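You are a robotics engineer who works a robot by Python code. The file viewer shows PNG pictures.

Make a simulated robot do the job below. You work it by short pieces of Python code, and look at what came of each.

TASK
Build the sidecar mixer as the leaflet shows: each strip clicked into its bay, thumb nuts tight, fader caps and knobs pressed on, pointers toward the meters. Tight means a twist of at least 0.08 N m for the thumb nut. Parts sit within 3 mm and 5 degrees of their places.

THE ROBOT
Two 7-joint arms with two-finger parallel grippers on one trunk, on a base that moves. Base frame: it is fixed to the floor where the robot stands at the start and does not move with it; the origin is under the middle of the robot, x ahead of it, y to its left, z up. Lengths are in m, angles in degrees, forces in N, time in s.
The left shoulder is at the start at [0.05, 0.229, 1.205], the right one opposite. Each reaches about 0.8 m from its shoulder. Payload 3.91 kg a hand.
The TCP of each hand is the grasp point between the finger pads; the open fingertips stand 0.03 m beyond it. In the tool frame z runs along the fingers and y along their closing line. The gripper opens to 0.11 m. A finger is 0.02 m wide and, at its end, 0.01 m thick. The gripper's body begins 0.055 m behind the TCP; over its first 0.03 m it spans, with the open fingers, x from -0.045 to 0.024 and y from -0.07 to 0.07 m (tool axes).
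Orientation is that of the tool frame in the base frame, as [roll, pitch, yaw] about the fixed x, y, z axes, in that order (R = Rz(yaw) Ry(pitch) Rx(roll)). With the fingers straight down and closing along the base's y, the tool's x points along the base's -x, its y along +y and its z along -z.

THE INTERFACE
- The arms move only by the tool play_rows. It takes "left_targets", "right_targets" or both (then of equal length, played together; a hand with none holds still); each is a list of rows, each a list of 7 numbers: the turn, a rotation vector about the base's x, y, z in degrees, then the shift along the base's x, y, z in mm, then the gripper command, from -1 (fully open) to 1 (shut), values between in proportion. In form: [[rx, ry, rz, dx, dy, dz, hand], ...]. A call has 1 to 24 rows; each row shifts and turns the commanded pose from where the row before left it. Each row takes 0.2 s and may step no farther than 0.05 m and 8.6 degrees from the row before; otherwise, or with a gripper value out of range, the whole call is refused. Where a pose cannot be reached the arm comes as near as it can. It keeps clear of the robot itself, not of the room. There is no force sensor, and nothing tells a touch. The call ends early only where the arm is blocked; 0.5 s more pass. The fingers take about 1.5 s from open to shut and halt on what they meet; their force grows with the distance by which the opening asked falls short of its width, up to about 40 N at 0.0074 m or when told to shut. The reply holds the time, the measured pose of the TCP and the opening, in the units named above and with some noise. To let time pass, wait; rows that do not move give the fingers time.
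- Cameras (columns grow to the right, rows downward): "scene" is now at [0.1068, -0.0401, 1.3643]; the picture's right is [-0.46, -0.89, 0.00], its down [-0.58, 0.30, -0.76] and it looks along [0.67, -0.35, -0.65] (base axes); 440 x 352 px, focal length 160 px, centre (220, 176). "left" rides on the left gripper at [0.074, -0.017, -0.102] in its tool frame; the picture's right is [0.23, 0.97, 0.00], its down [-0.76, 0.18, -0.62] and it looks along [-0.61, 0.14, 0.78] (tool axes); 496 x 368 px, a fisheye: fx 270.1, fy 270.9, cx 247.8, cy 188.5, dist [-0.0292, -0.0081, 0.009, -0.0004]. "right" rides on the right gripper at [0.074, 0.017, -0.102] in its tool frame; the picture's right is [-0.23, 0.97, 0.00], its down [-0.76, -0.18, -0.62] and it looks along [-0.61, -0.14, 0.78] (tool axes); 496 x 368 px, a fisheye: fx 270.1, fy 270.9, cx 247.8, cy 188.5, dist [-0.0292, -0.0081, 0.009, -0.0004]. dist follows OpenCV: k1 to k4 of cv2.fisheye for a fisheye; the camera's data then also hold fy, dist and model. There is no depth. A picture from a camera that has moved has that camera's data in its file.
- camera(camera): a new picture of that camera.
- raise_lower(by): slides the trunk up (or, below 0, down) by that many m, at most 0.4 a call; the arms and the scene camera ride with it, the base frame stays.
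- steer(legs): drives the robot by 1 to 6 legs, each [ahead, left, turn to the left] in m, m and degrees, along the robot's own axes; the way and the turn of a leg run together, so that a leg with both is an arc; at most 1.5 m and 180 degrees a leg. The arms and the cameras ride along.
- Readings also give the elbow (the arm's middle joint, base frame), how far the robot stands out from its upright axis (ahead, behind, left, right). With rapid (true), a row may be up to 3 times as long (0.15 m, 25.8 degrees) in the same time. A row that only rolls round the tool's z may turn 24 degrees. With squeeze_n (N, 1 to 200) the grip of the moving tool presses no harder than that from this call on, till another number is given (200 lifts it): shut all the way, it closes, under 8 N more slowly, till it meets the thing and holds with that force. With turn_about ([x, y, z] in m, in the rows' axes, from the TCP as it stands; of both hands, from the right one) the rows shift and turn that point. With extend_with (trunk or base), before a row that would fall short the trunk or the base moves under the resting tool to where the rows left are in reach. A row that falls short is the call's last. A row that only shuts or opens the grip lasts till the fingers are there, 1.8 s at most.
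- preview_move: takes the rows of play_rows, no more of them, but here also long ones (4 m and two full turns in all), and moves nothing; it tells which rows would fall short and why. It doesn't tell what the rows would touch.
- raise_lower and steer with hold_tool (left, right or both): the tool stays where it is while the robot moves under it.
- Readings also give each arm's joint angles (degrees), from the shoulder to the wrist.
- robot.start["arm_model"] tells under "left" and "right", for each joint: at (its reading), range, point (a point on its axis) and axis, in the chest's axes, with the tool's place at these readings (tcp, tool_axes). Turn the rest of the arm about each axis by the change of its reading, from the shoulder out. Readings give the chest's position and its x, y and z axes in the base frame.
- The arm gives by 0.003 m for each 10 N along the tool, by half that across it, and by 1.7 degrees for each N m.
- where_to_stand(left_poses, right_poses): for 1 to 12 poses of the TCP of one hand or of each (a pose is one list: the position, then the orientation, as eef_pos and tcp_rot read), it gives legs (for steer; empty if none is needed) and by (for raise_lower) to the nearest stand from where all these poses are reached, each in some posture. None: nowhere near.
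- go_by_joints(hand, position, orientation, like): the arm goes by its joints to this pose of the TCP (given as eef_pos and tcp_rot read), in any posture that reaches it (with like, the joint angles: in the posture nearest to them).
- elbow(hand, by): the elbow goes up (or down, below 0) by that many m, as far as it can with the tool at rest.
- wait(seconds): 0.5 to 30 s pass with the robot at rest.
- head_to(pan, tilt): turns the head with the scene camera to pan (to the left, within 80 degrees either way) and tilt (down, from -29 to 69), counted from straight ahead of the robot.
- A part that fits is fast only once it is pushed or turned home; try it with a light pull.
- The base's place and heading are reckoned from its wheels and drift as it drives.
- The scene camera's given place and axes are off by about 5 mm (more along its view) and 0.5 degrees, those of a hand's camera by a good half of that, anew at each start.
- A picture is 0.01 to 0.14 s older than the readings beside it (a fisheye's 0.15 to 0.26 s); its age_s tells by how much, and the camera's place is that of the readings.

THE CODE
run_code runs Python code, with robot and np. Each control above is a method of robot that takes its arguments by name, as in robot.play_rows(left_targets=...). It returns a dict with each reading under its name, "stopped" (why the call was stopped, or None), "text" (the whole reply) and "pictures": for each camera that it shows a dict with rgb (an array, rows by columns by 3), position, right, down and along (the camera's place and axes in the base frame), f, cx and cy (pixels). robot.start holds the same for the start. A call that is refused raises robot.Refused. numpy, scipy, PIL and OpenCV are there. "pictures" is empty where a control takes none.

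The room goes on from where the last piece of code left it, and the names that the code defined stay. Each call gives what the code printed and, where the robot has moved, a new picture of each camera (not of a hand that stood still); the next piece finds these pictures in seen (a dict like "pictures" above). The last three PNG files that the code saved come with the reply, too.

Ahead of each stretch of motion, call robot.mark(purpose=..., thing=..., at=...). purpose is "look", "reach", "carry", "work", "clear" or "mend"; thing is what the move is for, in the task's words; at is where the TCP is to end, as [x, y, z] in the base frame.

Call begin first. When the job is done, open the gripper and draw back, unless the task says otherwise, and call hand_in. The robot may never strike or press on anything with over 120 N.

Request:
begin()

```text
The code runs in /workdir/runs/start0.
time: 0.0
left_eef_pos: [0.4702, 0.1048, 1.1294]
left_tcp_rot: [179.9, 0.0, 180.0]
left_opening: 0.11
left_joint angles: [101.2, 29.1, -84.4, 92.2, -79.7, 100.5, -115.4]
left_elbow: [0.3292, 0.3608, 1.2599]
right_eef_pos: [0.3906, -0.2792, 1.1363]
right_tcp_rot: [-179.9, -0.1, 180.0]
right_opening: 0.1099
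right_joint angles: [-24.6, 131.9, 30.7, 114.1, -55.3, 74.9, -140.4]
right_elbow: [0.1544, -0.4556, 1.3897]
trunk travel left (down, up): [-0.425, 0.078]
robot x, y, heading: [-0.0013, 0.0013, 0.1]
stands out: [0.514, 0.295, 0.425, 0.528]
chest position: [0.0005, 0.0, 1.2045]
chest axes: [[1.0, 0.0, 0.0], [0.0, 1.0, 0.0], [0.0, 0.0, 1.0]]
head pan, tilt: [-27.4, 40.7]
at 0 s; pictures: scene, right, left
```

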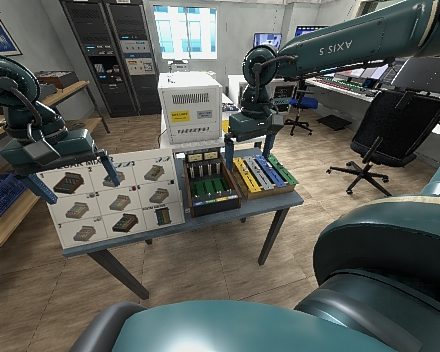

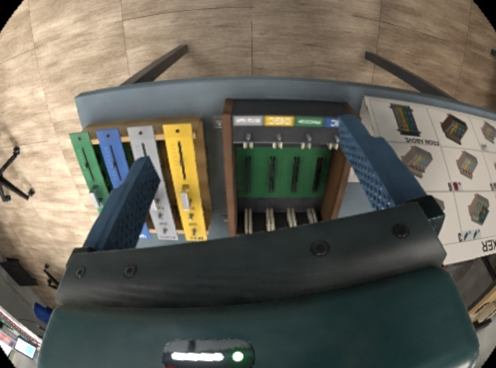

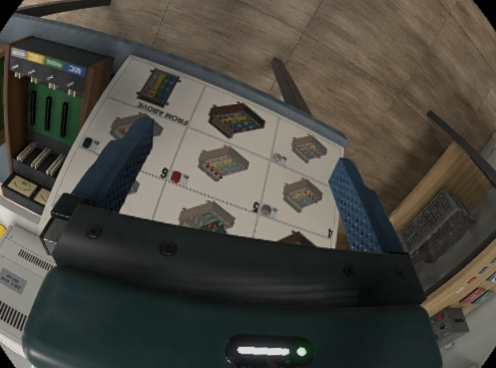

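```python
from PIL import Image
import cv2, os, json
print(robot.start.keys())
for k,v in robot.start['pictures'].items():
    print(k,{a:(b if a!='rgb' else b.shape) for a,b in v.items()})
def up(p,name,s=3,box=None,rot=0):
    im=Image.fromarray(np.asarray(p['rgb']).astype(np.uint8))
    if box: im=im.crop(box)
    im=im.resize((int(im.width*s),int(im.height*s)),Image.BICUBIC)
    if rot: im=im.rotate(rot,expand=True)
    im.save(name)
P=robot.start['pictures']
up(P['scene'],'a.png',5,(30,120,330,280))
up(P['right'],'b.png',3,rot=180)
up(P['left'],'c.png',3,rot=180)
print(json.dumps(robot.start['arm_model']))
print(os.getcwd(),os.listdir('.'))
```

```text
dict_keys(['stopped', 'text', 'time', 'left_eef_pos', 'left_tcp_rot', 'left_opening', 'left_joint angles', 'left_elbow', 'right_eef_pos', 'right_tcp_rot', 'right_opening', 'right_joint angles', 'right_elbow', 'trunk travel left (down, up)', 'robot x, y, heading', 'stands out', 'chest position', 'chest axes', 'head pan, tilt', 'pictures', 'arm_model'])
scene {'position': array([ 0.1068, -0.0401,  1.3643]), 'right': array([-0.4596, -0.8881,  0.    ]), 'down': array([-0.5787,  0.2995, -0.7586]), 'along': array([ 0.6737, -0.3487, -0.6516]), 'f': 159.5, 'cx': 220.0, 'cy': 176.0, 'age_s': 0.031, 'rgb': (352, 440, 3)}
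right {'position': array([ 0.3178, -0.2611,  1.2408]), 'right': array([2.279e-01, 9.737e-01, 8.000e-04]), 'down': array([ 0.7618, -0.1789,  0.6226]), 'along': array([ 0.6063, -0.1412, -0.7826]), 'f': 270.1, 'cx': 247.8, 'cy': 188.5, 'fy': 270.9, 'dist': array([-0.0292, -0.0081,  0.009 , -0.0004]), 'model': 'fisheye', 'age_s': 0.179, 'rgb': (368, 496, 3)}
left {'position': array([0.3959, 0.0875, 1.2323]), 'right': array([-2.265e-01,  9.741e-01, -4.000e-04]), 'down': array([0.7615, 0.1773, 0.6235]), 'along': array([ 0.6074,  0.1409, -0.7818]), 'f': 270.1, 'cx': 247.8, 'cy': 188.5, 'fy': 270.9, 'dist': array([-0.0292, -0.0081,  0.009 , -0.0004]), 'model': 'fisheye', 'age_s': 0.199, 'rgb': (368, 496, 3)}
{"left": {"at": [101.16, 29.05, -84.41, 92.22, -79.68, 100.5, -115.41], "range": [[-66.0, 170.0], [-23.0, 147.0], [-147.0, 147.0], [2.0, 144.0], [-164.0, 164.0], [-115.0, 115.0], [-172.0, 172.0]], "point": [[0.05, 0.1646, 0.0], [0.05, 0.229, 0.0], [0.1298, 0.2742, 0.0157], [0.325, 0.3621, 0.0562], [0.383, 0.2859, 0.0773], [0.469, 0.1047, 0.1145], [0.469, 0.1047, 0.0595]], "axis": [[0.0, -1.0, 0.0], [-0.1936, 0.0, 0.9811], [-0.8576, -0.4856, -0.1692], [0.2391, -0.0852, -0.9672], [-0.4217, 0.8882, -0.1825], [0.9033, 0.429, 0.0003], [-0.0004, 0.0001, 1.0]], "slides": [false, false, false, false, false, false, false], "tcp": [0.4691, 0.1047, -0.0755], "tool_axes": [[-1.0, 0.0, -0.0004], [0.0, 1.0, -0.0001], [0.0004, -0.0001, -1.0]]}, "right": {"at": [-24.58, 131.95, 30.7, 114.07, -55.3, 74.94, -140.43], "range": [[-66.0, 170.0], [-23.0, 147.0], [-147.0, 147.0], [2.0, 144.0], [-164.0, 164.0], [-115.0, 115.0], [-172.0, 172.0]], "point": [[0.05, -0.1646, 0.0], [0.05, -0.229, 0.0], [0.0759, -0.2982, 0.0565], [0.155, -0.4527, 0.1882], [0.2392, -0.4045, 0.1743], [0.3912, -0.2791, 0.1214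], [0.3912, -0.279, 0.0664]], "axis": [[0.0, -1.0, 0.0], [-0.9094, 0.0, 0.416], [0.2781, -0.7438, 0.6078], [-0.1981, 0.5748, 0.794], [0.7447, 0.6149, -0.2593], [-0.6367, 0.7711, 0.0], [0.0004, 0.0003, -1.0]], "slides": [false, false, false, false, false, false, false], "tcp": [0.3912, -0.279, -0.0686], "tool_axes": [[-1.0, 0.0003, -0.0004], [0.0003, 1.0, 0.0003], [0.0004, 0.0003, -1.0]]}}
/workdir/runs/start0 ['now.json', '.link', '.new', 'a.png', '.mark', 'c.png', '.shown', 'printed.txt', 'pics', 'b.png']
at 0 s; pictures: a.png, b.png, c.png
```

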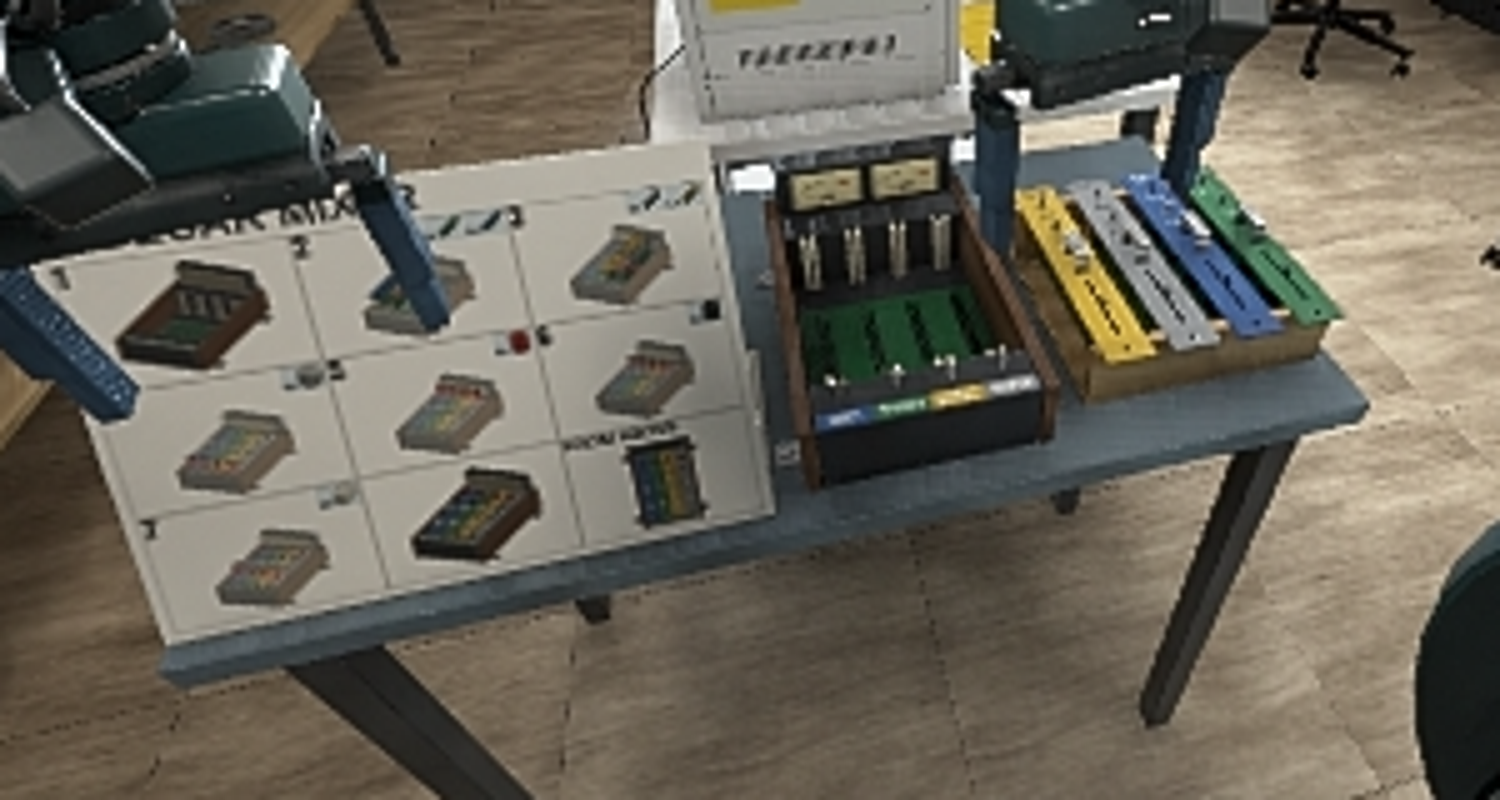

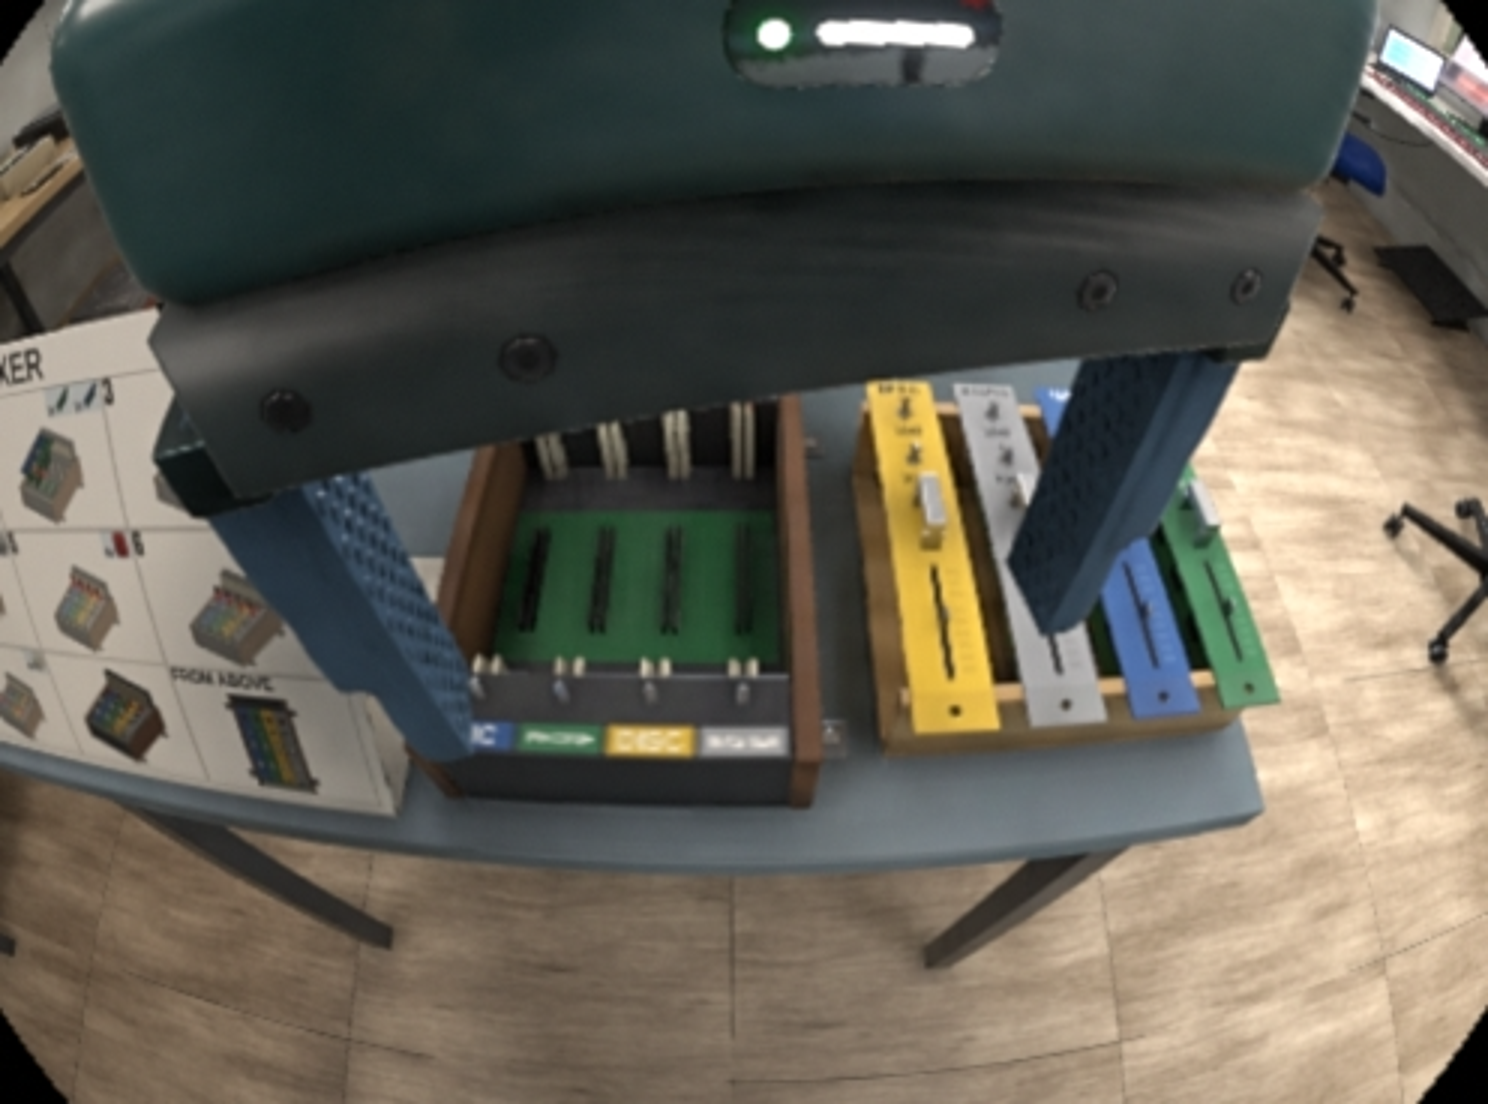

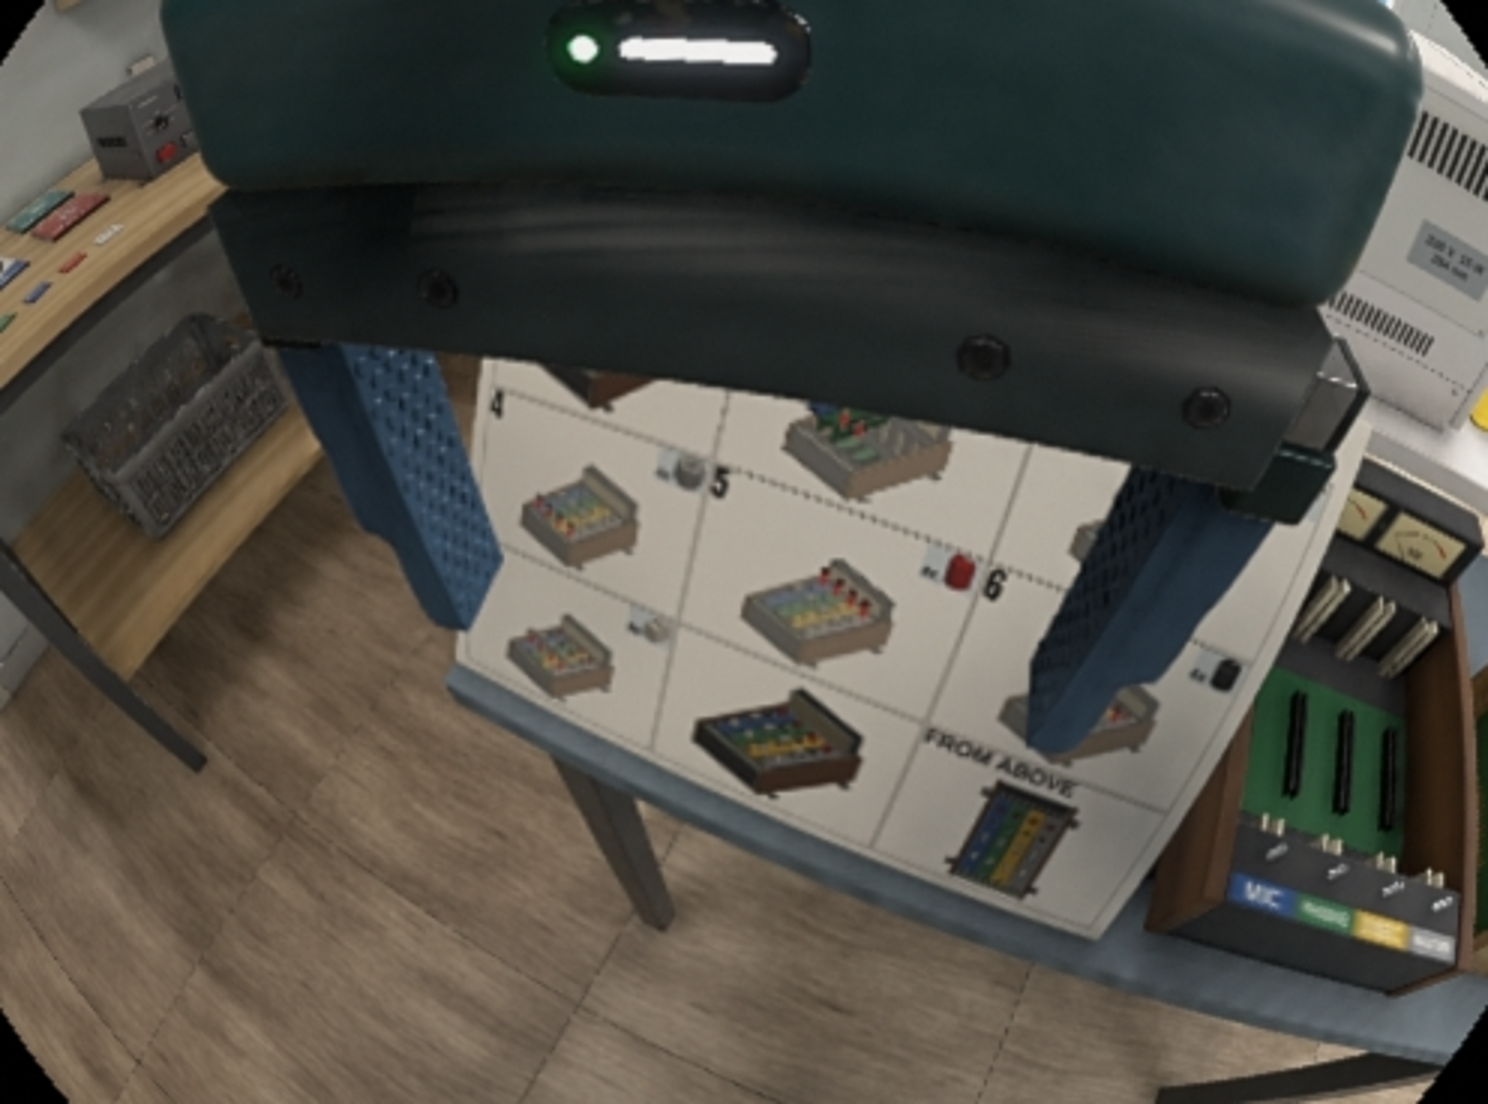

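```python
from scipy.spatial.transform import Rotation as Rot
from PIL import ImageDraw
def proj(p,X):
    X=np.asarray(X,float); d=X-p['position']
    x=d@p['right']; y=d@p['down']; z=d@p['along']
    if p.get('model')=='fisheye':
        r=np.hypot(x,y); th=np.arctan2(r,z); k=p['dist']
        thd=th*(1+k[0]*th**2+k[1]*th**4+k[2]*th**6+k[3]*th**8)
        s=thd/np.maximum(r,1e-12)
        return np.stack([p['cx']+p['f']*x*s,p['cy']+p['fy']*y*s],-1)
    return np.stack([p['cx']+p['f']*x/z,p['cy']+p['f']*y/z],-1)
def ray(p,u,v):
    if p.get('model')=='fisheye':
        a=(u-p['cx'])/p['f']; b=(v-p['cy'])/p['fy']; thd=np.hypot(a,b); th=thd; k=p['dist']
        for i in range(30):
            th=thd/(1+k[0]*th**2+k[1]*th**4+k[2]*th**6+k[3]*th**8)
        s=np.sin(th)/max(thd,1e-12); d=a*s*p['right']+b*s*p['down']+np.cos(th)*p['along']
    else:
        d=(u-p['cx'])/p['f']*p['right']+(v-p['cy'])/p['f']*p['down']+p['along']
    return d/np.linalg.norm(d)
def onz(p,u,v,z):
    d=ray(p,u,v); return p['position']+d*(z-p['position'][2])/d[2]
def tri(obs):
    A=np.zeros((3,3)); b=np.zeros(3)
    for p,u,v in obs:
        d=ray(p,u,v); M=np.eye(3)-np.outer(d,d); A+=M; b+=M@p['position']
    X=np.linalg.solve(A,b)
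    return X,[np.round(proj(p,X)-[u,v],1).tolist() for p,u,v in obs]
def zoom(p,name,box,s=6,rot=False,step=10,gain=1.0,pts=None):
    # crop with pixel-coordinate ticks. pixel centre of index i is at i
    a=np.asarray(p['rgb']).astype(np.float32)
    a=(255*np.clip(a/255,0,1)**(1/gain)).astype(np.uint8)
    im=Image.fromarray(a).crop(box); im=im.resize((im.width*s,im.height*s),Image.BICUBIC)
    W,H=im.size
    if rot: im=im.rotate(180)
    D=ImageDraw.Draw(im)
    def m(u,v):
        x=(u-box[0]+.5)*s; y=(v-box[1]+.5)*s
        return (W-x,H-y) if rot else (x,y)
    for u in range(int(np.ceil(box[0]/step))*step,box[2],step):
        x,_=m(u,0); D.line([x,0,x,8],fill=(255,255,0)); D.text((x+2,8),str(u),fill=(255,255,0))
    for v in range(int(np.ceil(box[1]/step))*step,box[3],step):
        _,y=m(0,v); D.line([0,y,8,y],fill=(255,255,0)); D.text((10,y-5),str(v),fill=(255,255,0))
    if pts is not None:
        for X in pts:
            x,y=m(*proj(p,X)); D.line([x-5,y,x+5,y],fill=(255,0,255)); D.line([x,y-5,x,y+5],fill=(255,0,255))
    im.save(name); return im
def avg(cam,n=6):
    ps=[robot.camera(camera=cam)['pictures'][cam] for i in range(n)]
    p=dict(ps[-1]); p['rgb']=np.mean([np.asarray(q['rgb'],float) for q in ps],0)
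    for k in ['position','right','down','along']: p[k]=np.mean([q[k] for q in ps],0)
    return p
S0=avg('scene'); R0=avg('right'); L0=avg('left')
zoom(S0,'a.png',(0,0,440,352),3,step=20)
zoom(S0,'b.png',(160,130,310,230),10)
zoom(R0,'c.png',(200,70,420,260),7,rot=True)
```

```text
at 0 s; pictures: a.png, b.png, c.png
```

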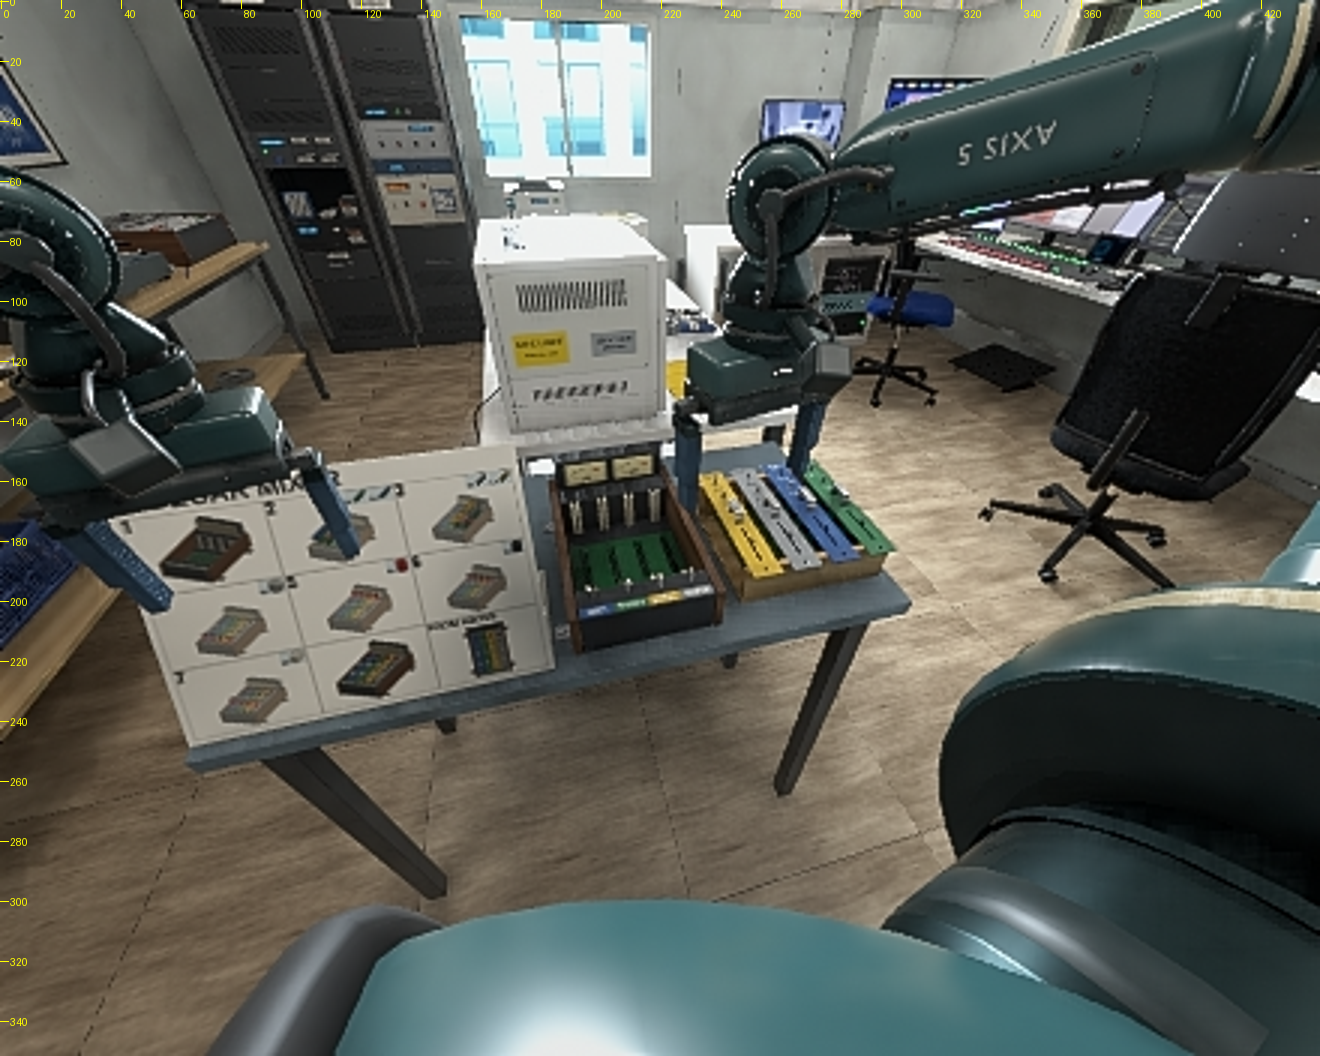

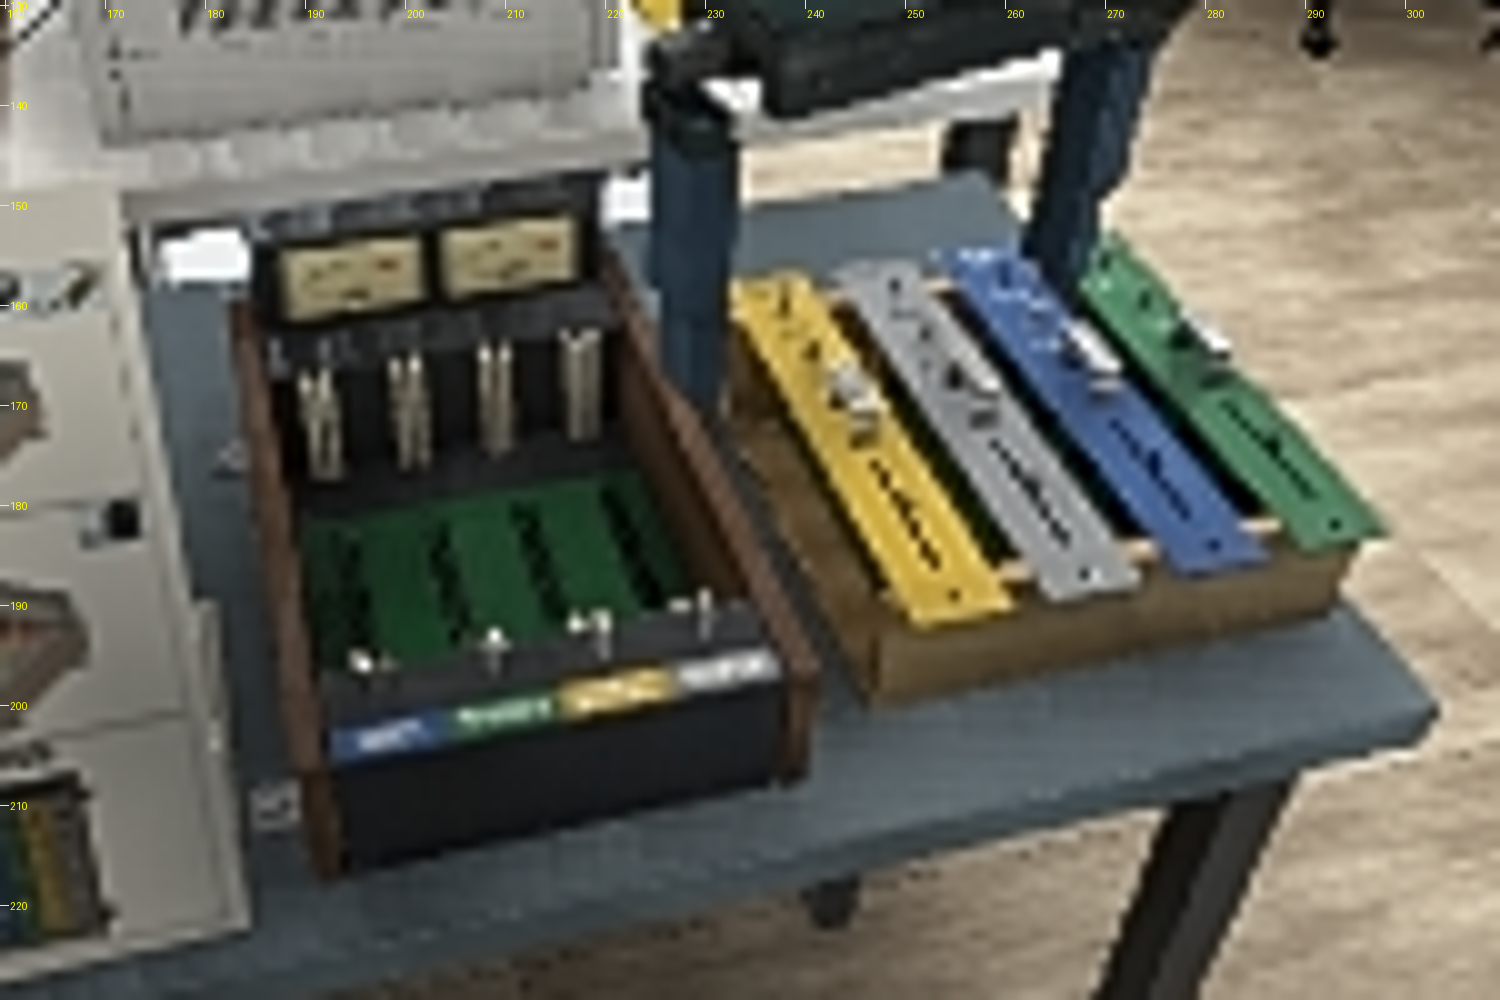

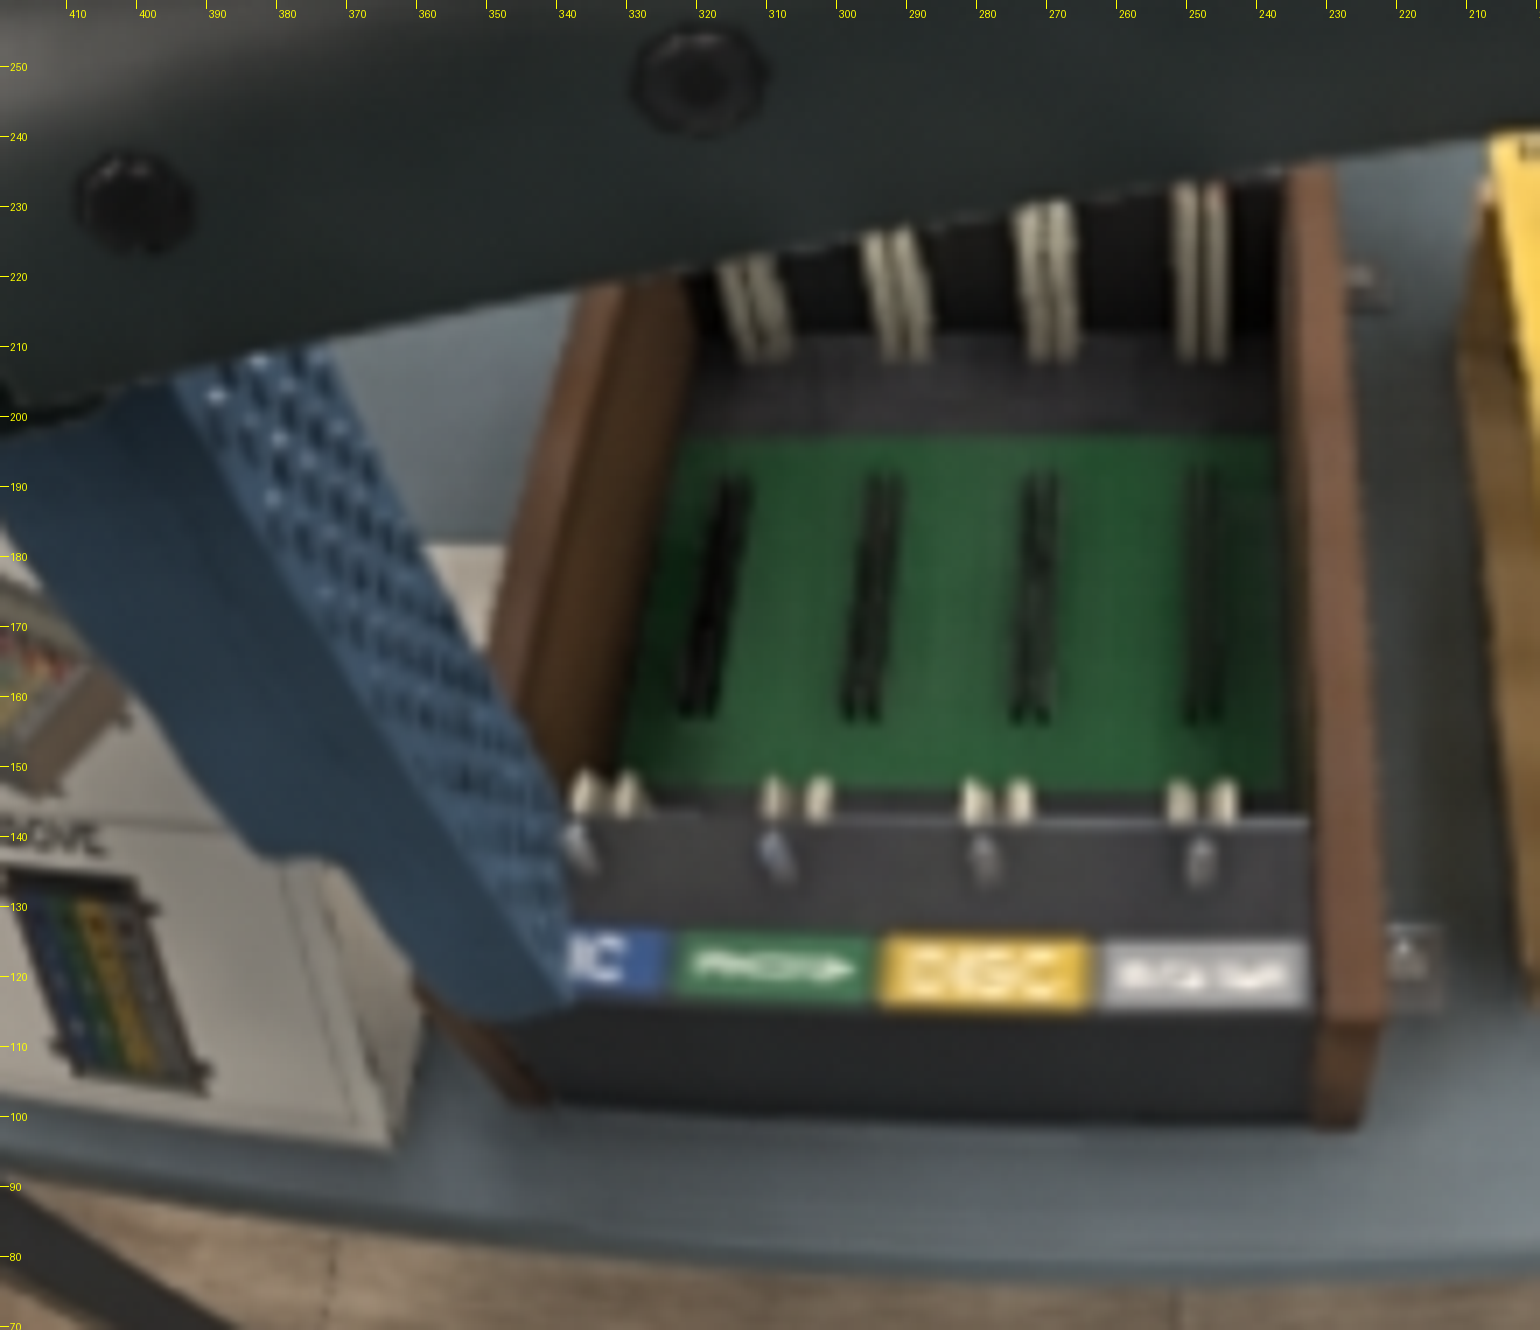

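```python
print('table near right corner',tri([(S0,303,200.3),(R0,495-1262/3+.0,367-808/3)]))
print('leaflet near right',tri([(S0,184,222.5),(R0,363.3,95.5),(L0,495-1098/3+.33,367-938/3+.33)]))
print('label MIC/green',tri([(S0,209.7,200.8),(R0,308.5,121),(L0,495-1325/3+.33,367-913/3+.33)]))
print('label yellow',tri([(S0,220.8,198.8),(R0,279,120.5),(L0,495-1380/3+.33,367-929/3+.33)]))
print('frame bottom right',tri([(S0,239.3,207.3),(R0,225,98)]))
print('yellow hole',tri([(S0,254.8,189),(R0,495-955/3+.33,367-710/3+.33)]))
print('green hole',tri([(S0,293,181.8),(R0,495-1248/3+.33,367-688/3+.33)]))
print('red knob icon',tri([(S0,133.5,188),(L0,495-960/3+.33,367-571/3+.33)]))
print('nut icon',tri([(S0,91.7,194.7),(L0,495-689/3+.33,367-470/3+.33)]))
zoom(S0,'a.png',(30,140,200,260),9)
zoom(L0,'b.png',(60,40,360,260),5,rot=True,gain=1.2)
```

```text
table near right corner (array([ 0.36399644, -0.61798917,  0.79285425]), [[1.3, -0.5], [2.8, -0.4]])
leaflet near right (array([ 0.49924546, -0.08656772,  0.80120558]), [[1.7, -0.6], [1.9, -0.1], [2.3, 0.3]])
label MIC/green (array([ 0.50191561, -0.20423651,  0.86656162]), [[1.5, -0.2], [2.6, 0.2], [1.2, 0.5]])
label yellow (array([ 0.49197096, -0.24923744,  0.86585353]), [[1.3, -0.3], [2.4, -0.1], [1.0, 0.4]])
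frame bottom right (array([ 0.46907673, -0.33276327,  0.78207731]), [[1.2, 0.4], [2.8, 1.7]])
yellow hole (array([ 0.47586282, -0.40993588,  0.85954291]), [[1.1, 0.2], [2.6, 1.2]])
green hole (array([ 0.42528179, -0.582936  ,  0.87483411]), [[1.1, -0.4], [2.6, -0.4]])
red knob icon (array([0.60073404, 0.04529263, 0.96881815]), [[0.3, -0.7], [1.6, -1.3]])
nut icon (array([0.62675348, 0.16923452, 0.97183106]), [[1.2, -0.9], [2.9, -1.0]])
at 0 s; pictures: a.png, b.png
```

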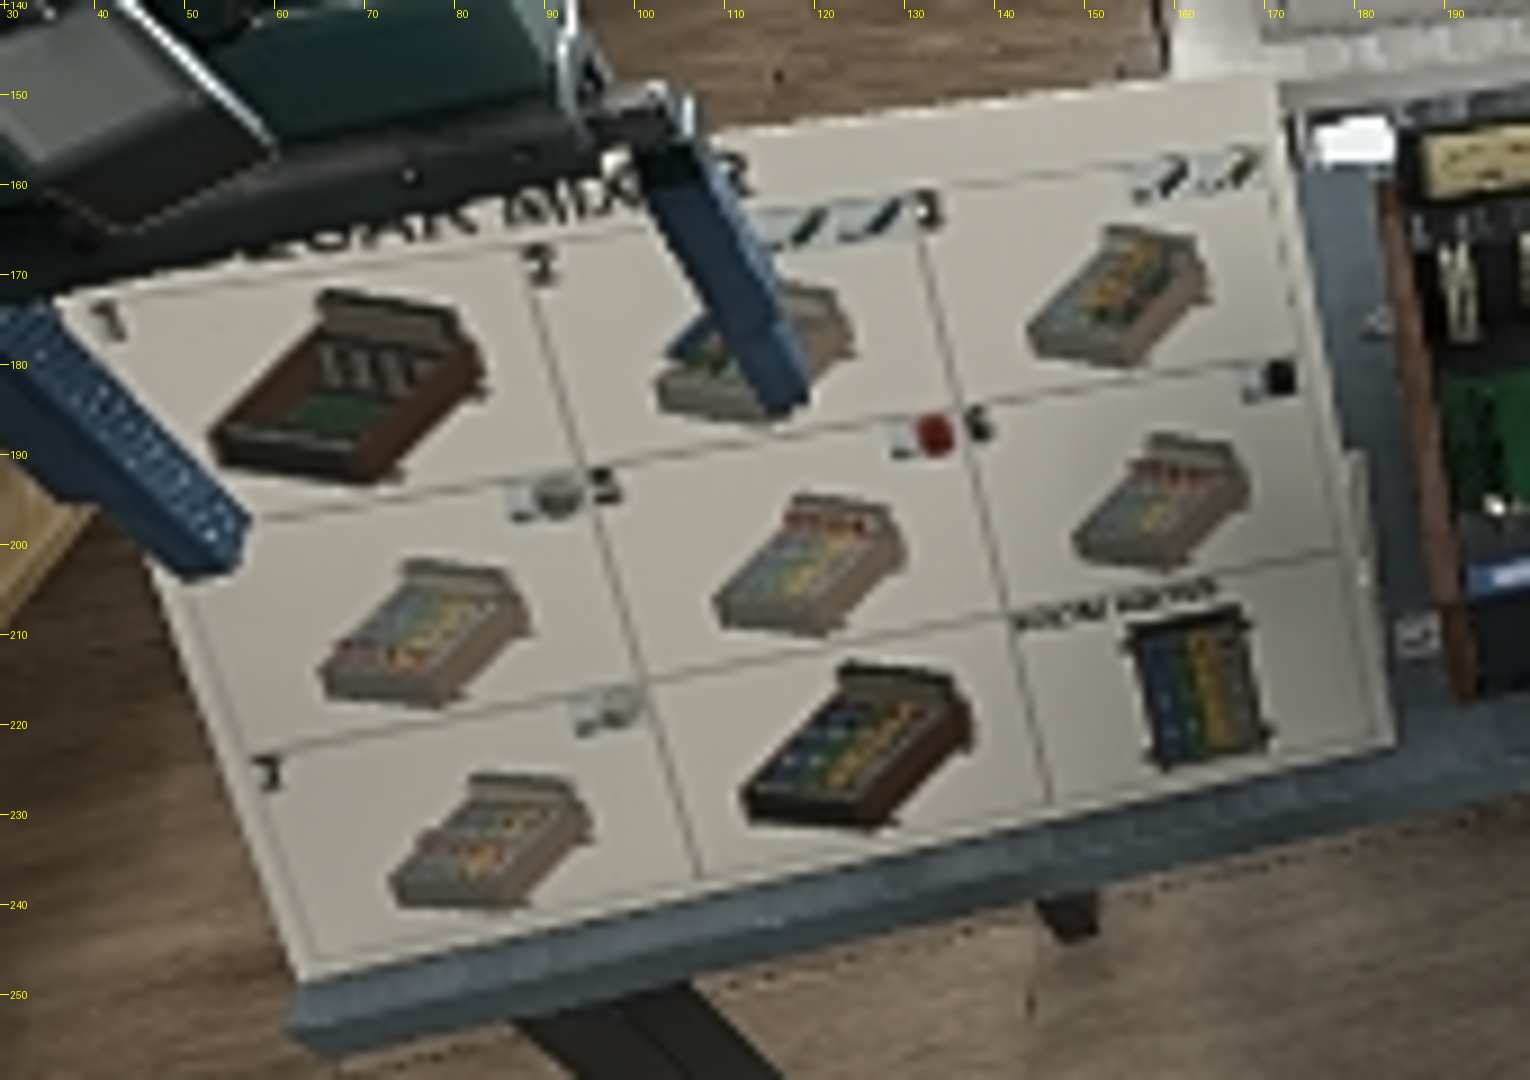

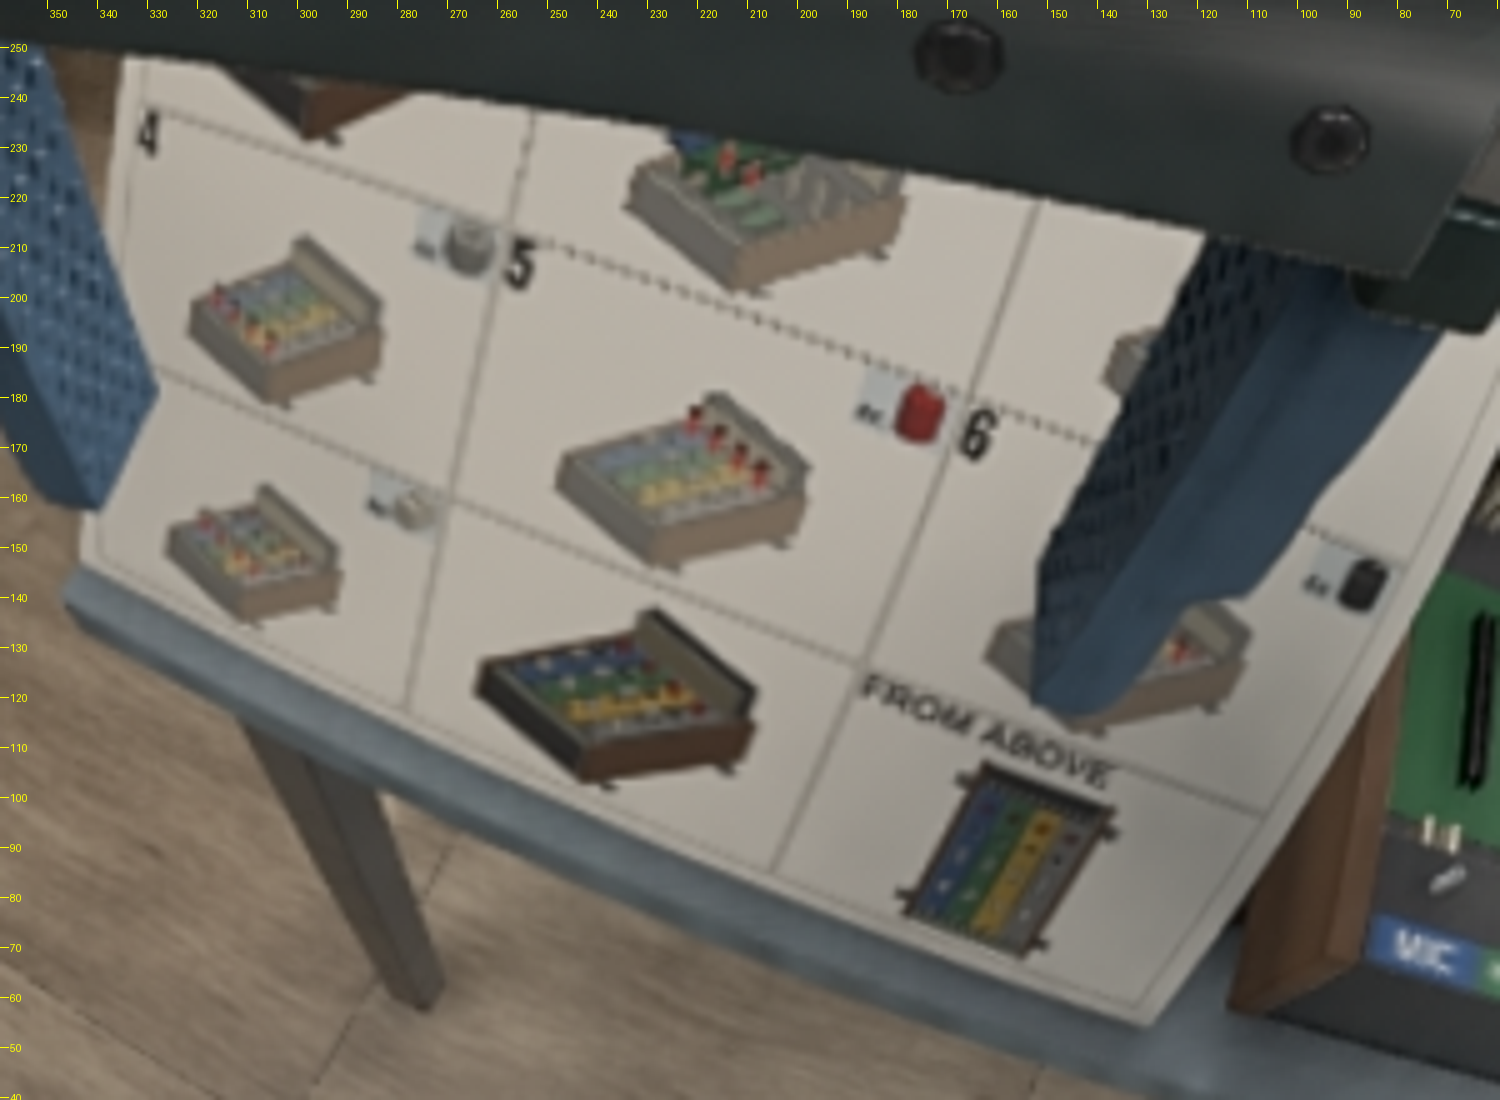

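```python
robot.mark(purpose='look',thing='thumb nuts, knobs and fader caps',at=[0.39,-0.279,1.136])
r=robot.head_to(pan=55,tilt=35)
print(r['text'])
S1=avg('scene',4)
zoom(S1,'a.png',(0,0,440,352),3,step=20)
zoom(S0,'b.png',(140,50,280,160),10)
```

```text
time: 2.0
left_eef_pos: [0.4702, 0.1048, 1.1294]
left_tcp_rot: [179.9, 0.0, 180.0]
left_opening: 0.11
left_joint angles: [101.2, 29.1, -84.4, 92.2, -79.7, 100.5, -115.4]
left_elbow: [0.3292, 0.3608, 1.2599]
right_eef_pos: [0.3906, -0.2792, 1.1363]
right_tcp_rot: [-179.9, -0.1, 180.0]
right_opening: 0.1099
right_joint angles: [-24.6, 131.9, 30.7, 114.1, -55.3, 74.9, -140.4]
right_elbow: [0.1544, -0.4556, 1.3897]
trunk travel left (down, up): [-0.425, 0.078]
robot x, y, heading: [-0.0013, 0.0013, 0.1]
stands out: [0.514, 0.295, 0.425, 0.528]
chest position: [0.0005, 0.0, 1.2045]
chest axes: [[1.0, 0.0, 0.0], [0.0, 1.0, 0.0], [0.0, 0.0, 1.0]]
head pan, tilt: [55.0, 35.1]
at 2 s; pictures: scene, a.png, b.png
```

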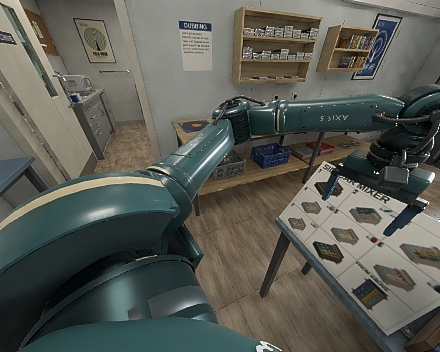

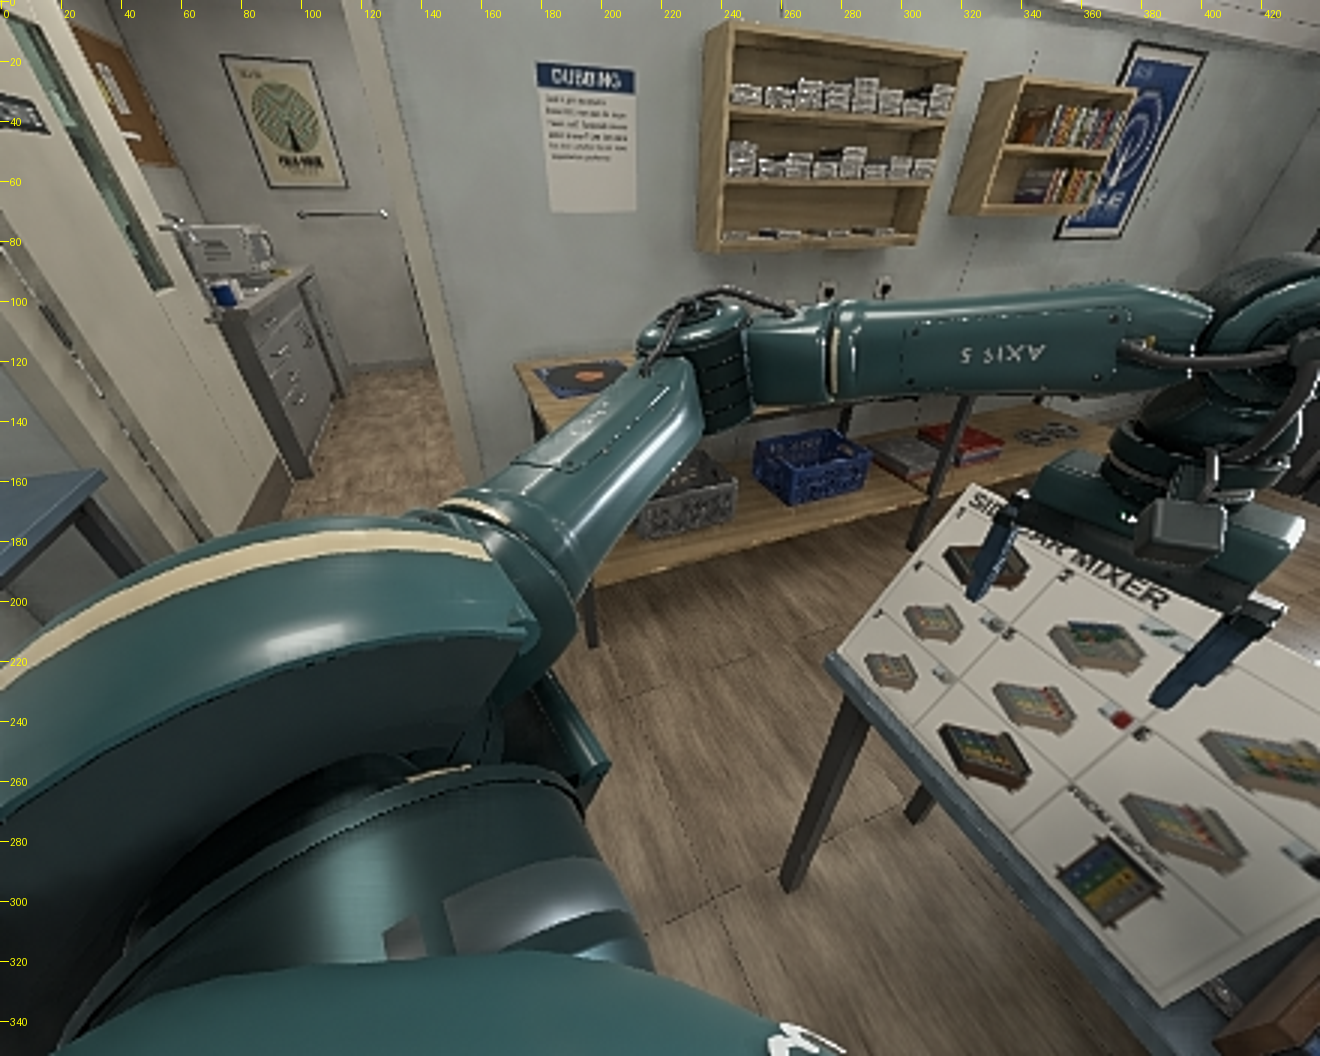

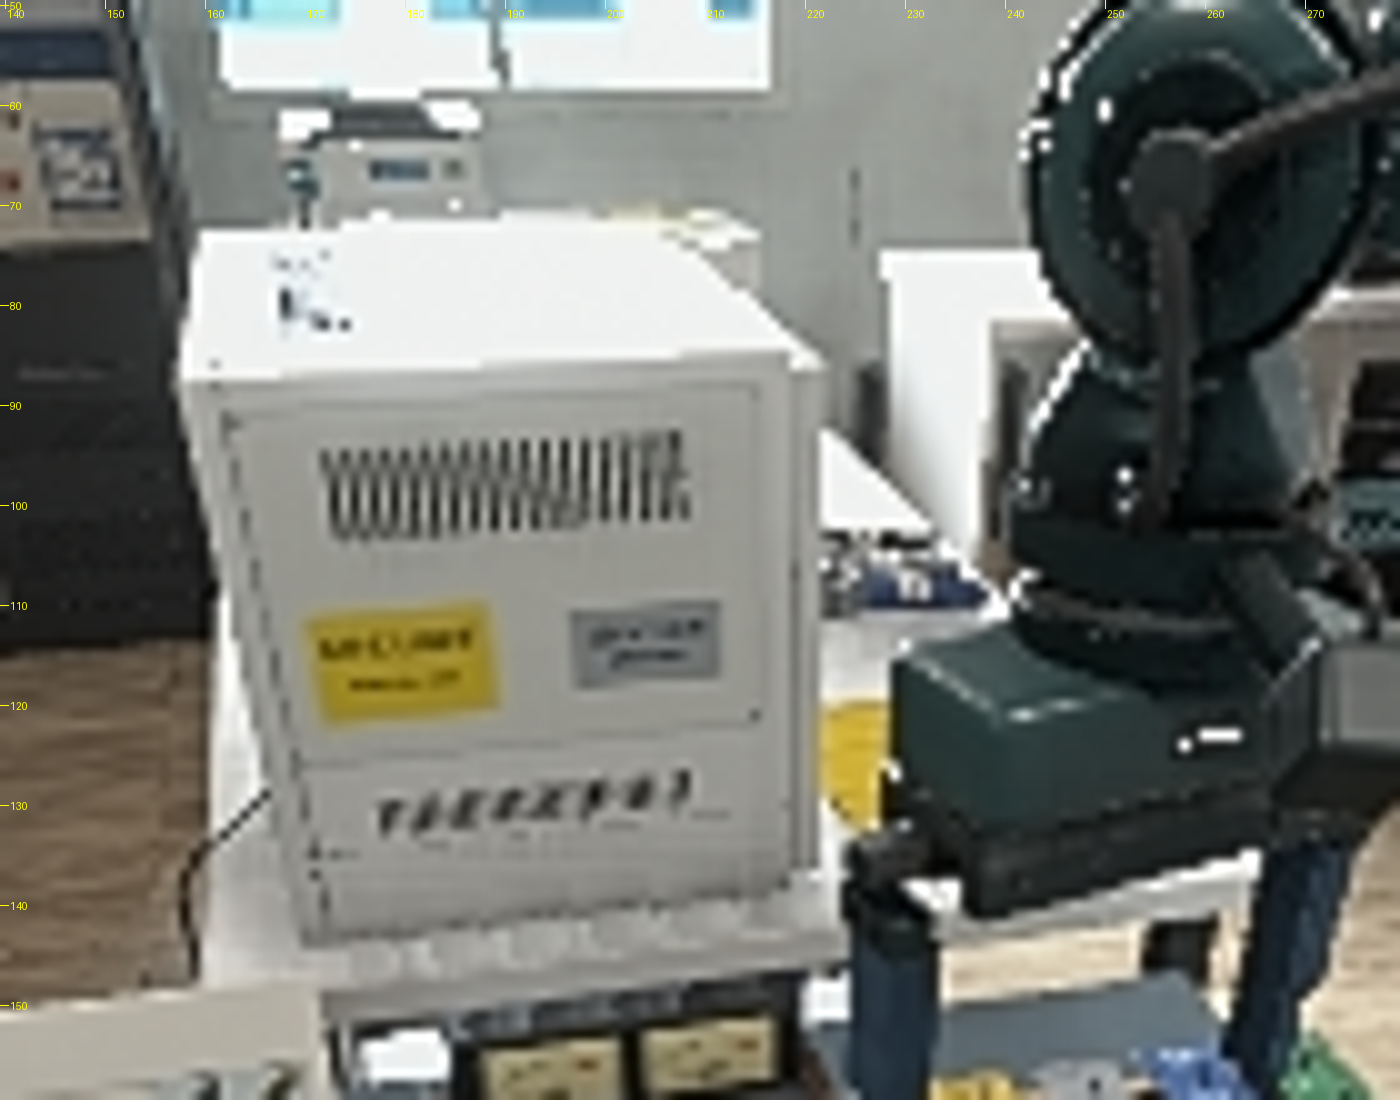

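```python
r=robot.head_to(pan=80,tilt=25)
S2=avg('scene',4)
print({k:v for k,v in S2.items() if k!='rgb'})
zoom(S2,'a.png',(0,0,440,352),3,step=20)
zoom(S2,'b.png',(0,130,150,250),10)
```

```text
{'position': array([0.046 , 0.0939, 1.3894]), 'right': array([ 0.9846, -0.1751,  0.    ]), 'down': array([-0.0741, -0.4167, -0.906 ]), 'along': array([ 0.1586,  0.892 , -0.4232]), 'f': 159.5, 'cx': 220.0, 'cy': 176.0, 'age_s': 0.025}
at 3 s; pictures: scene, a.png, b.png
```

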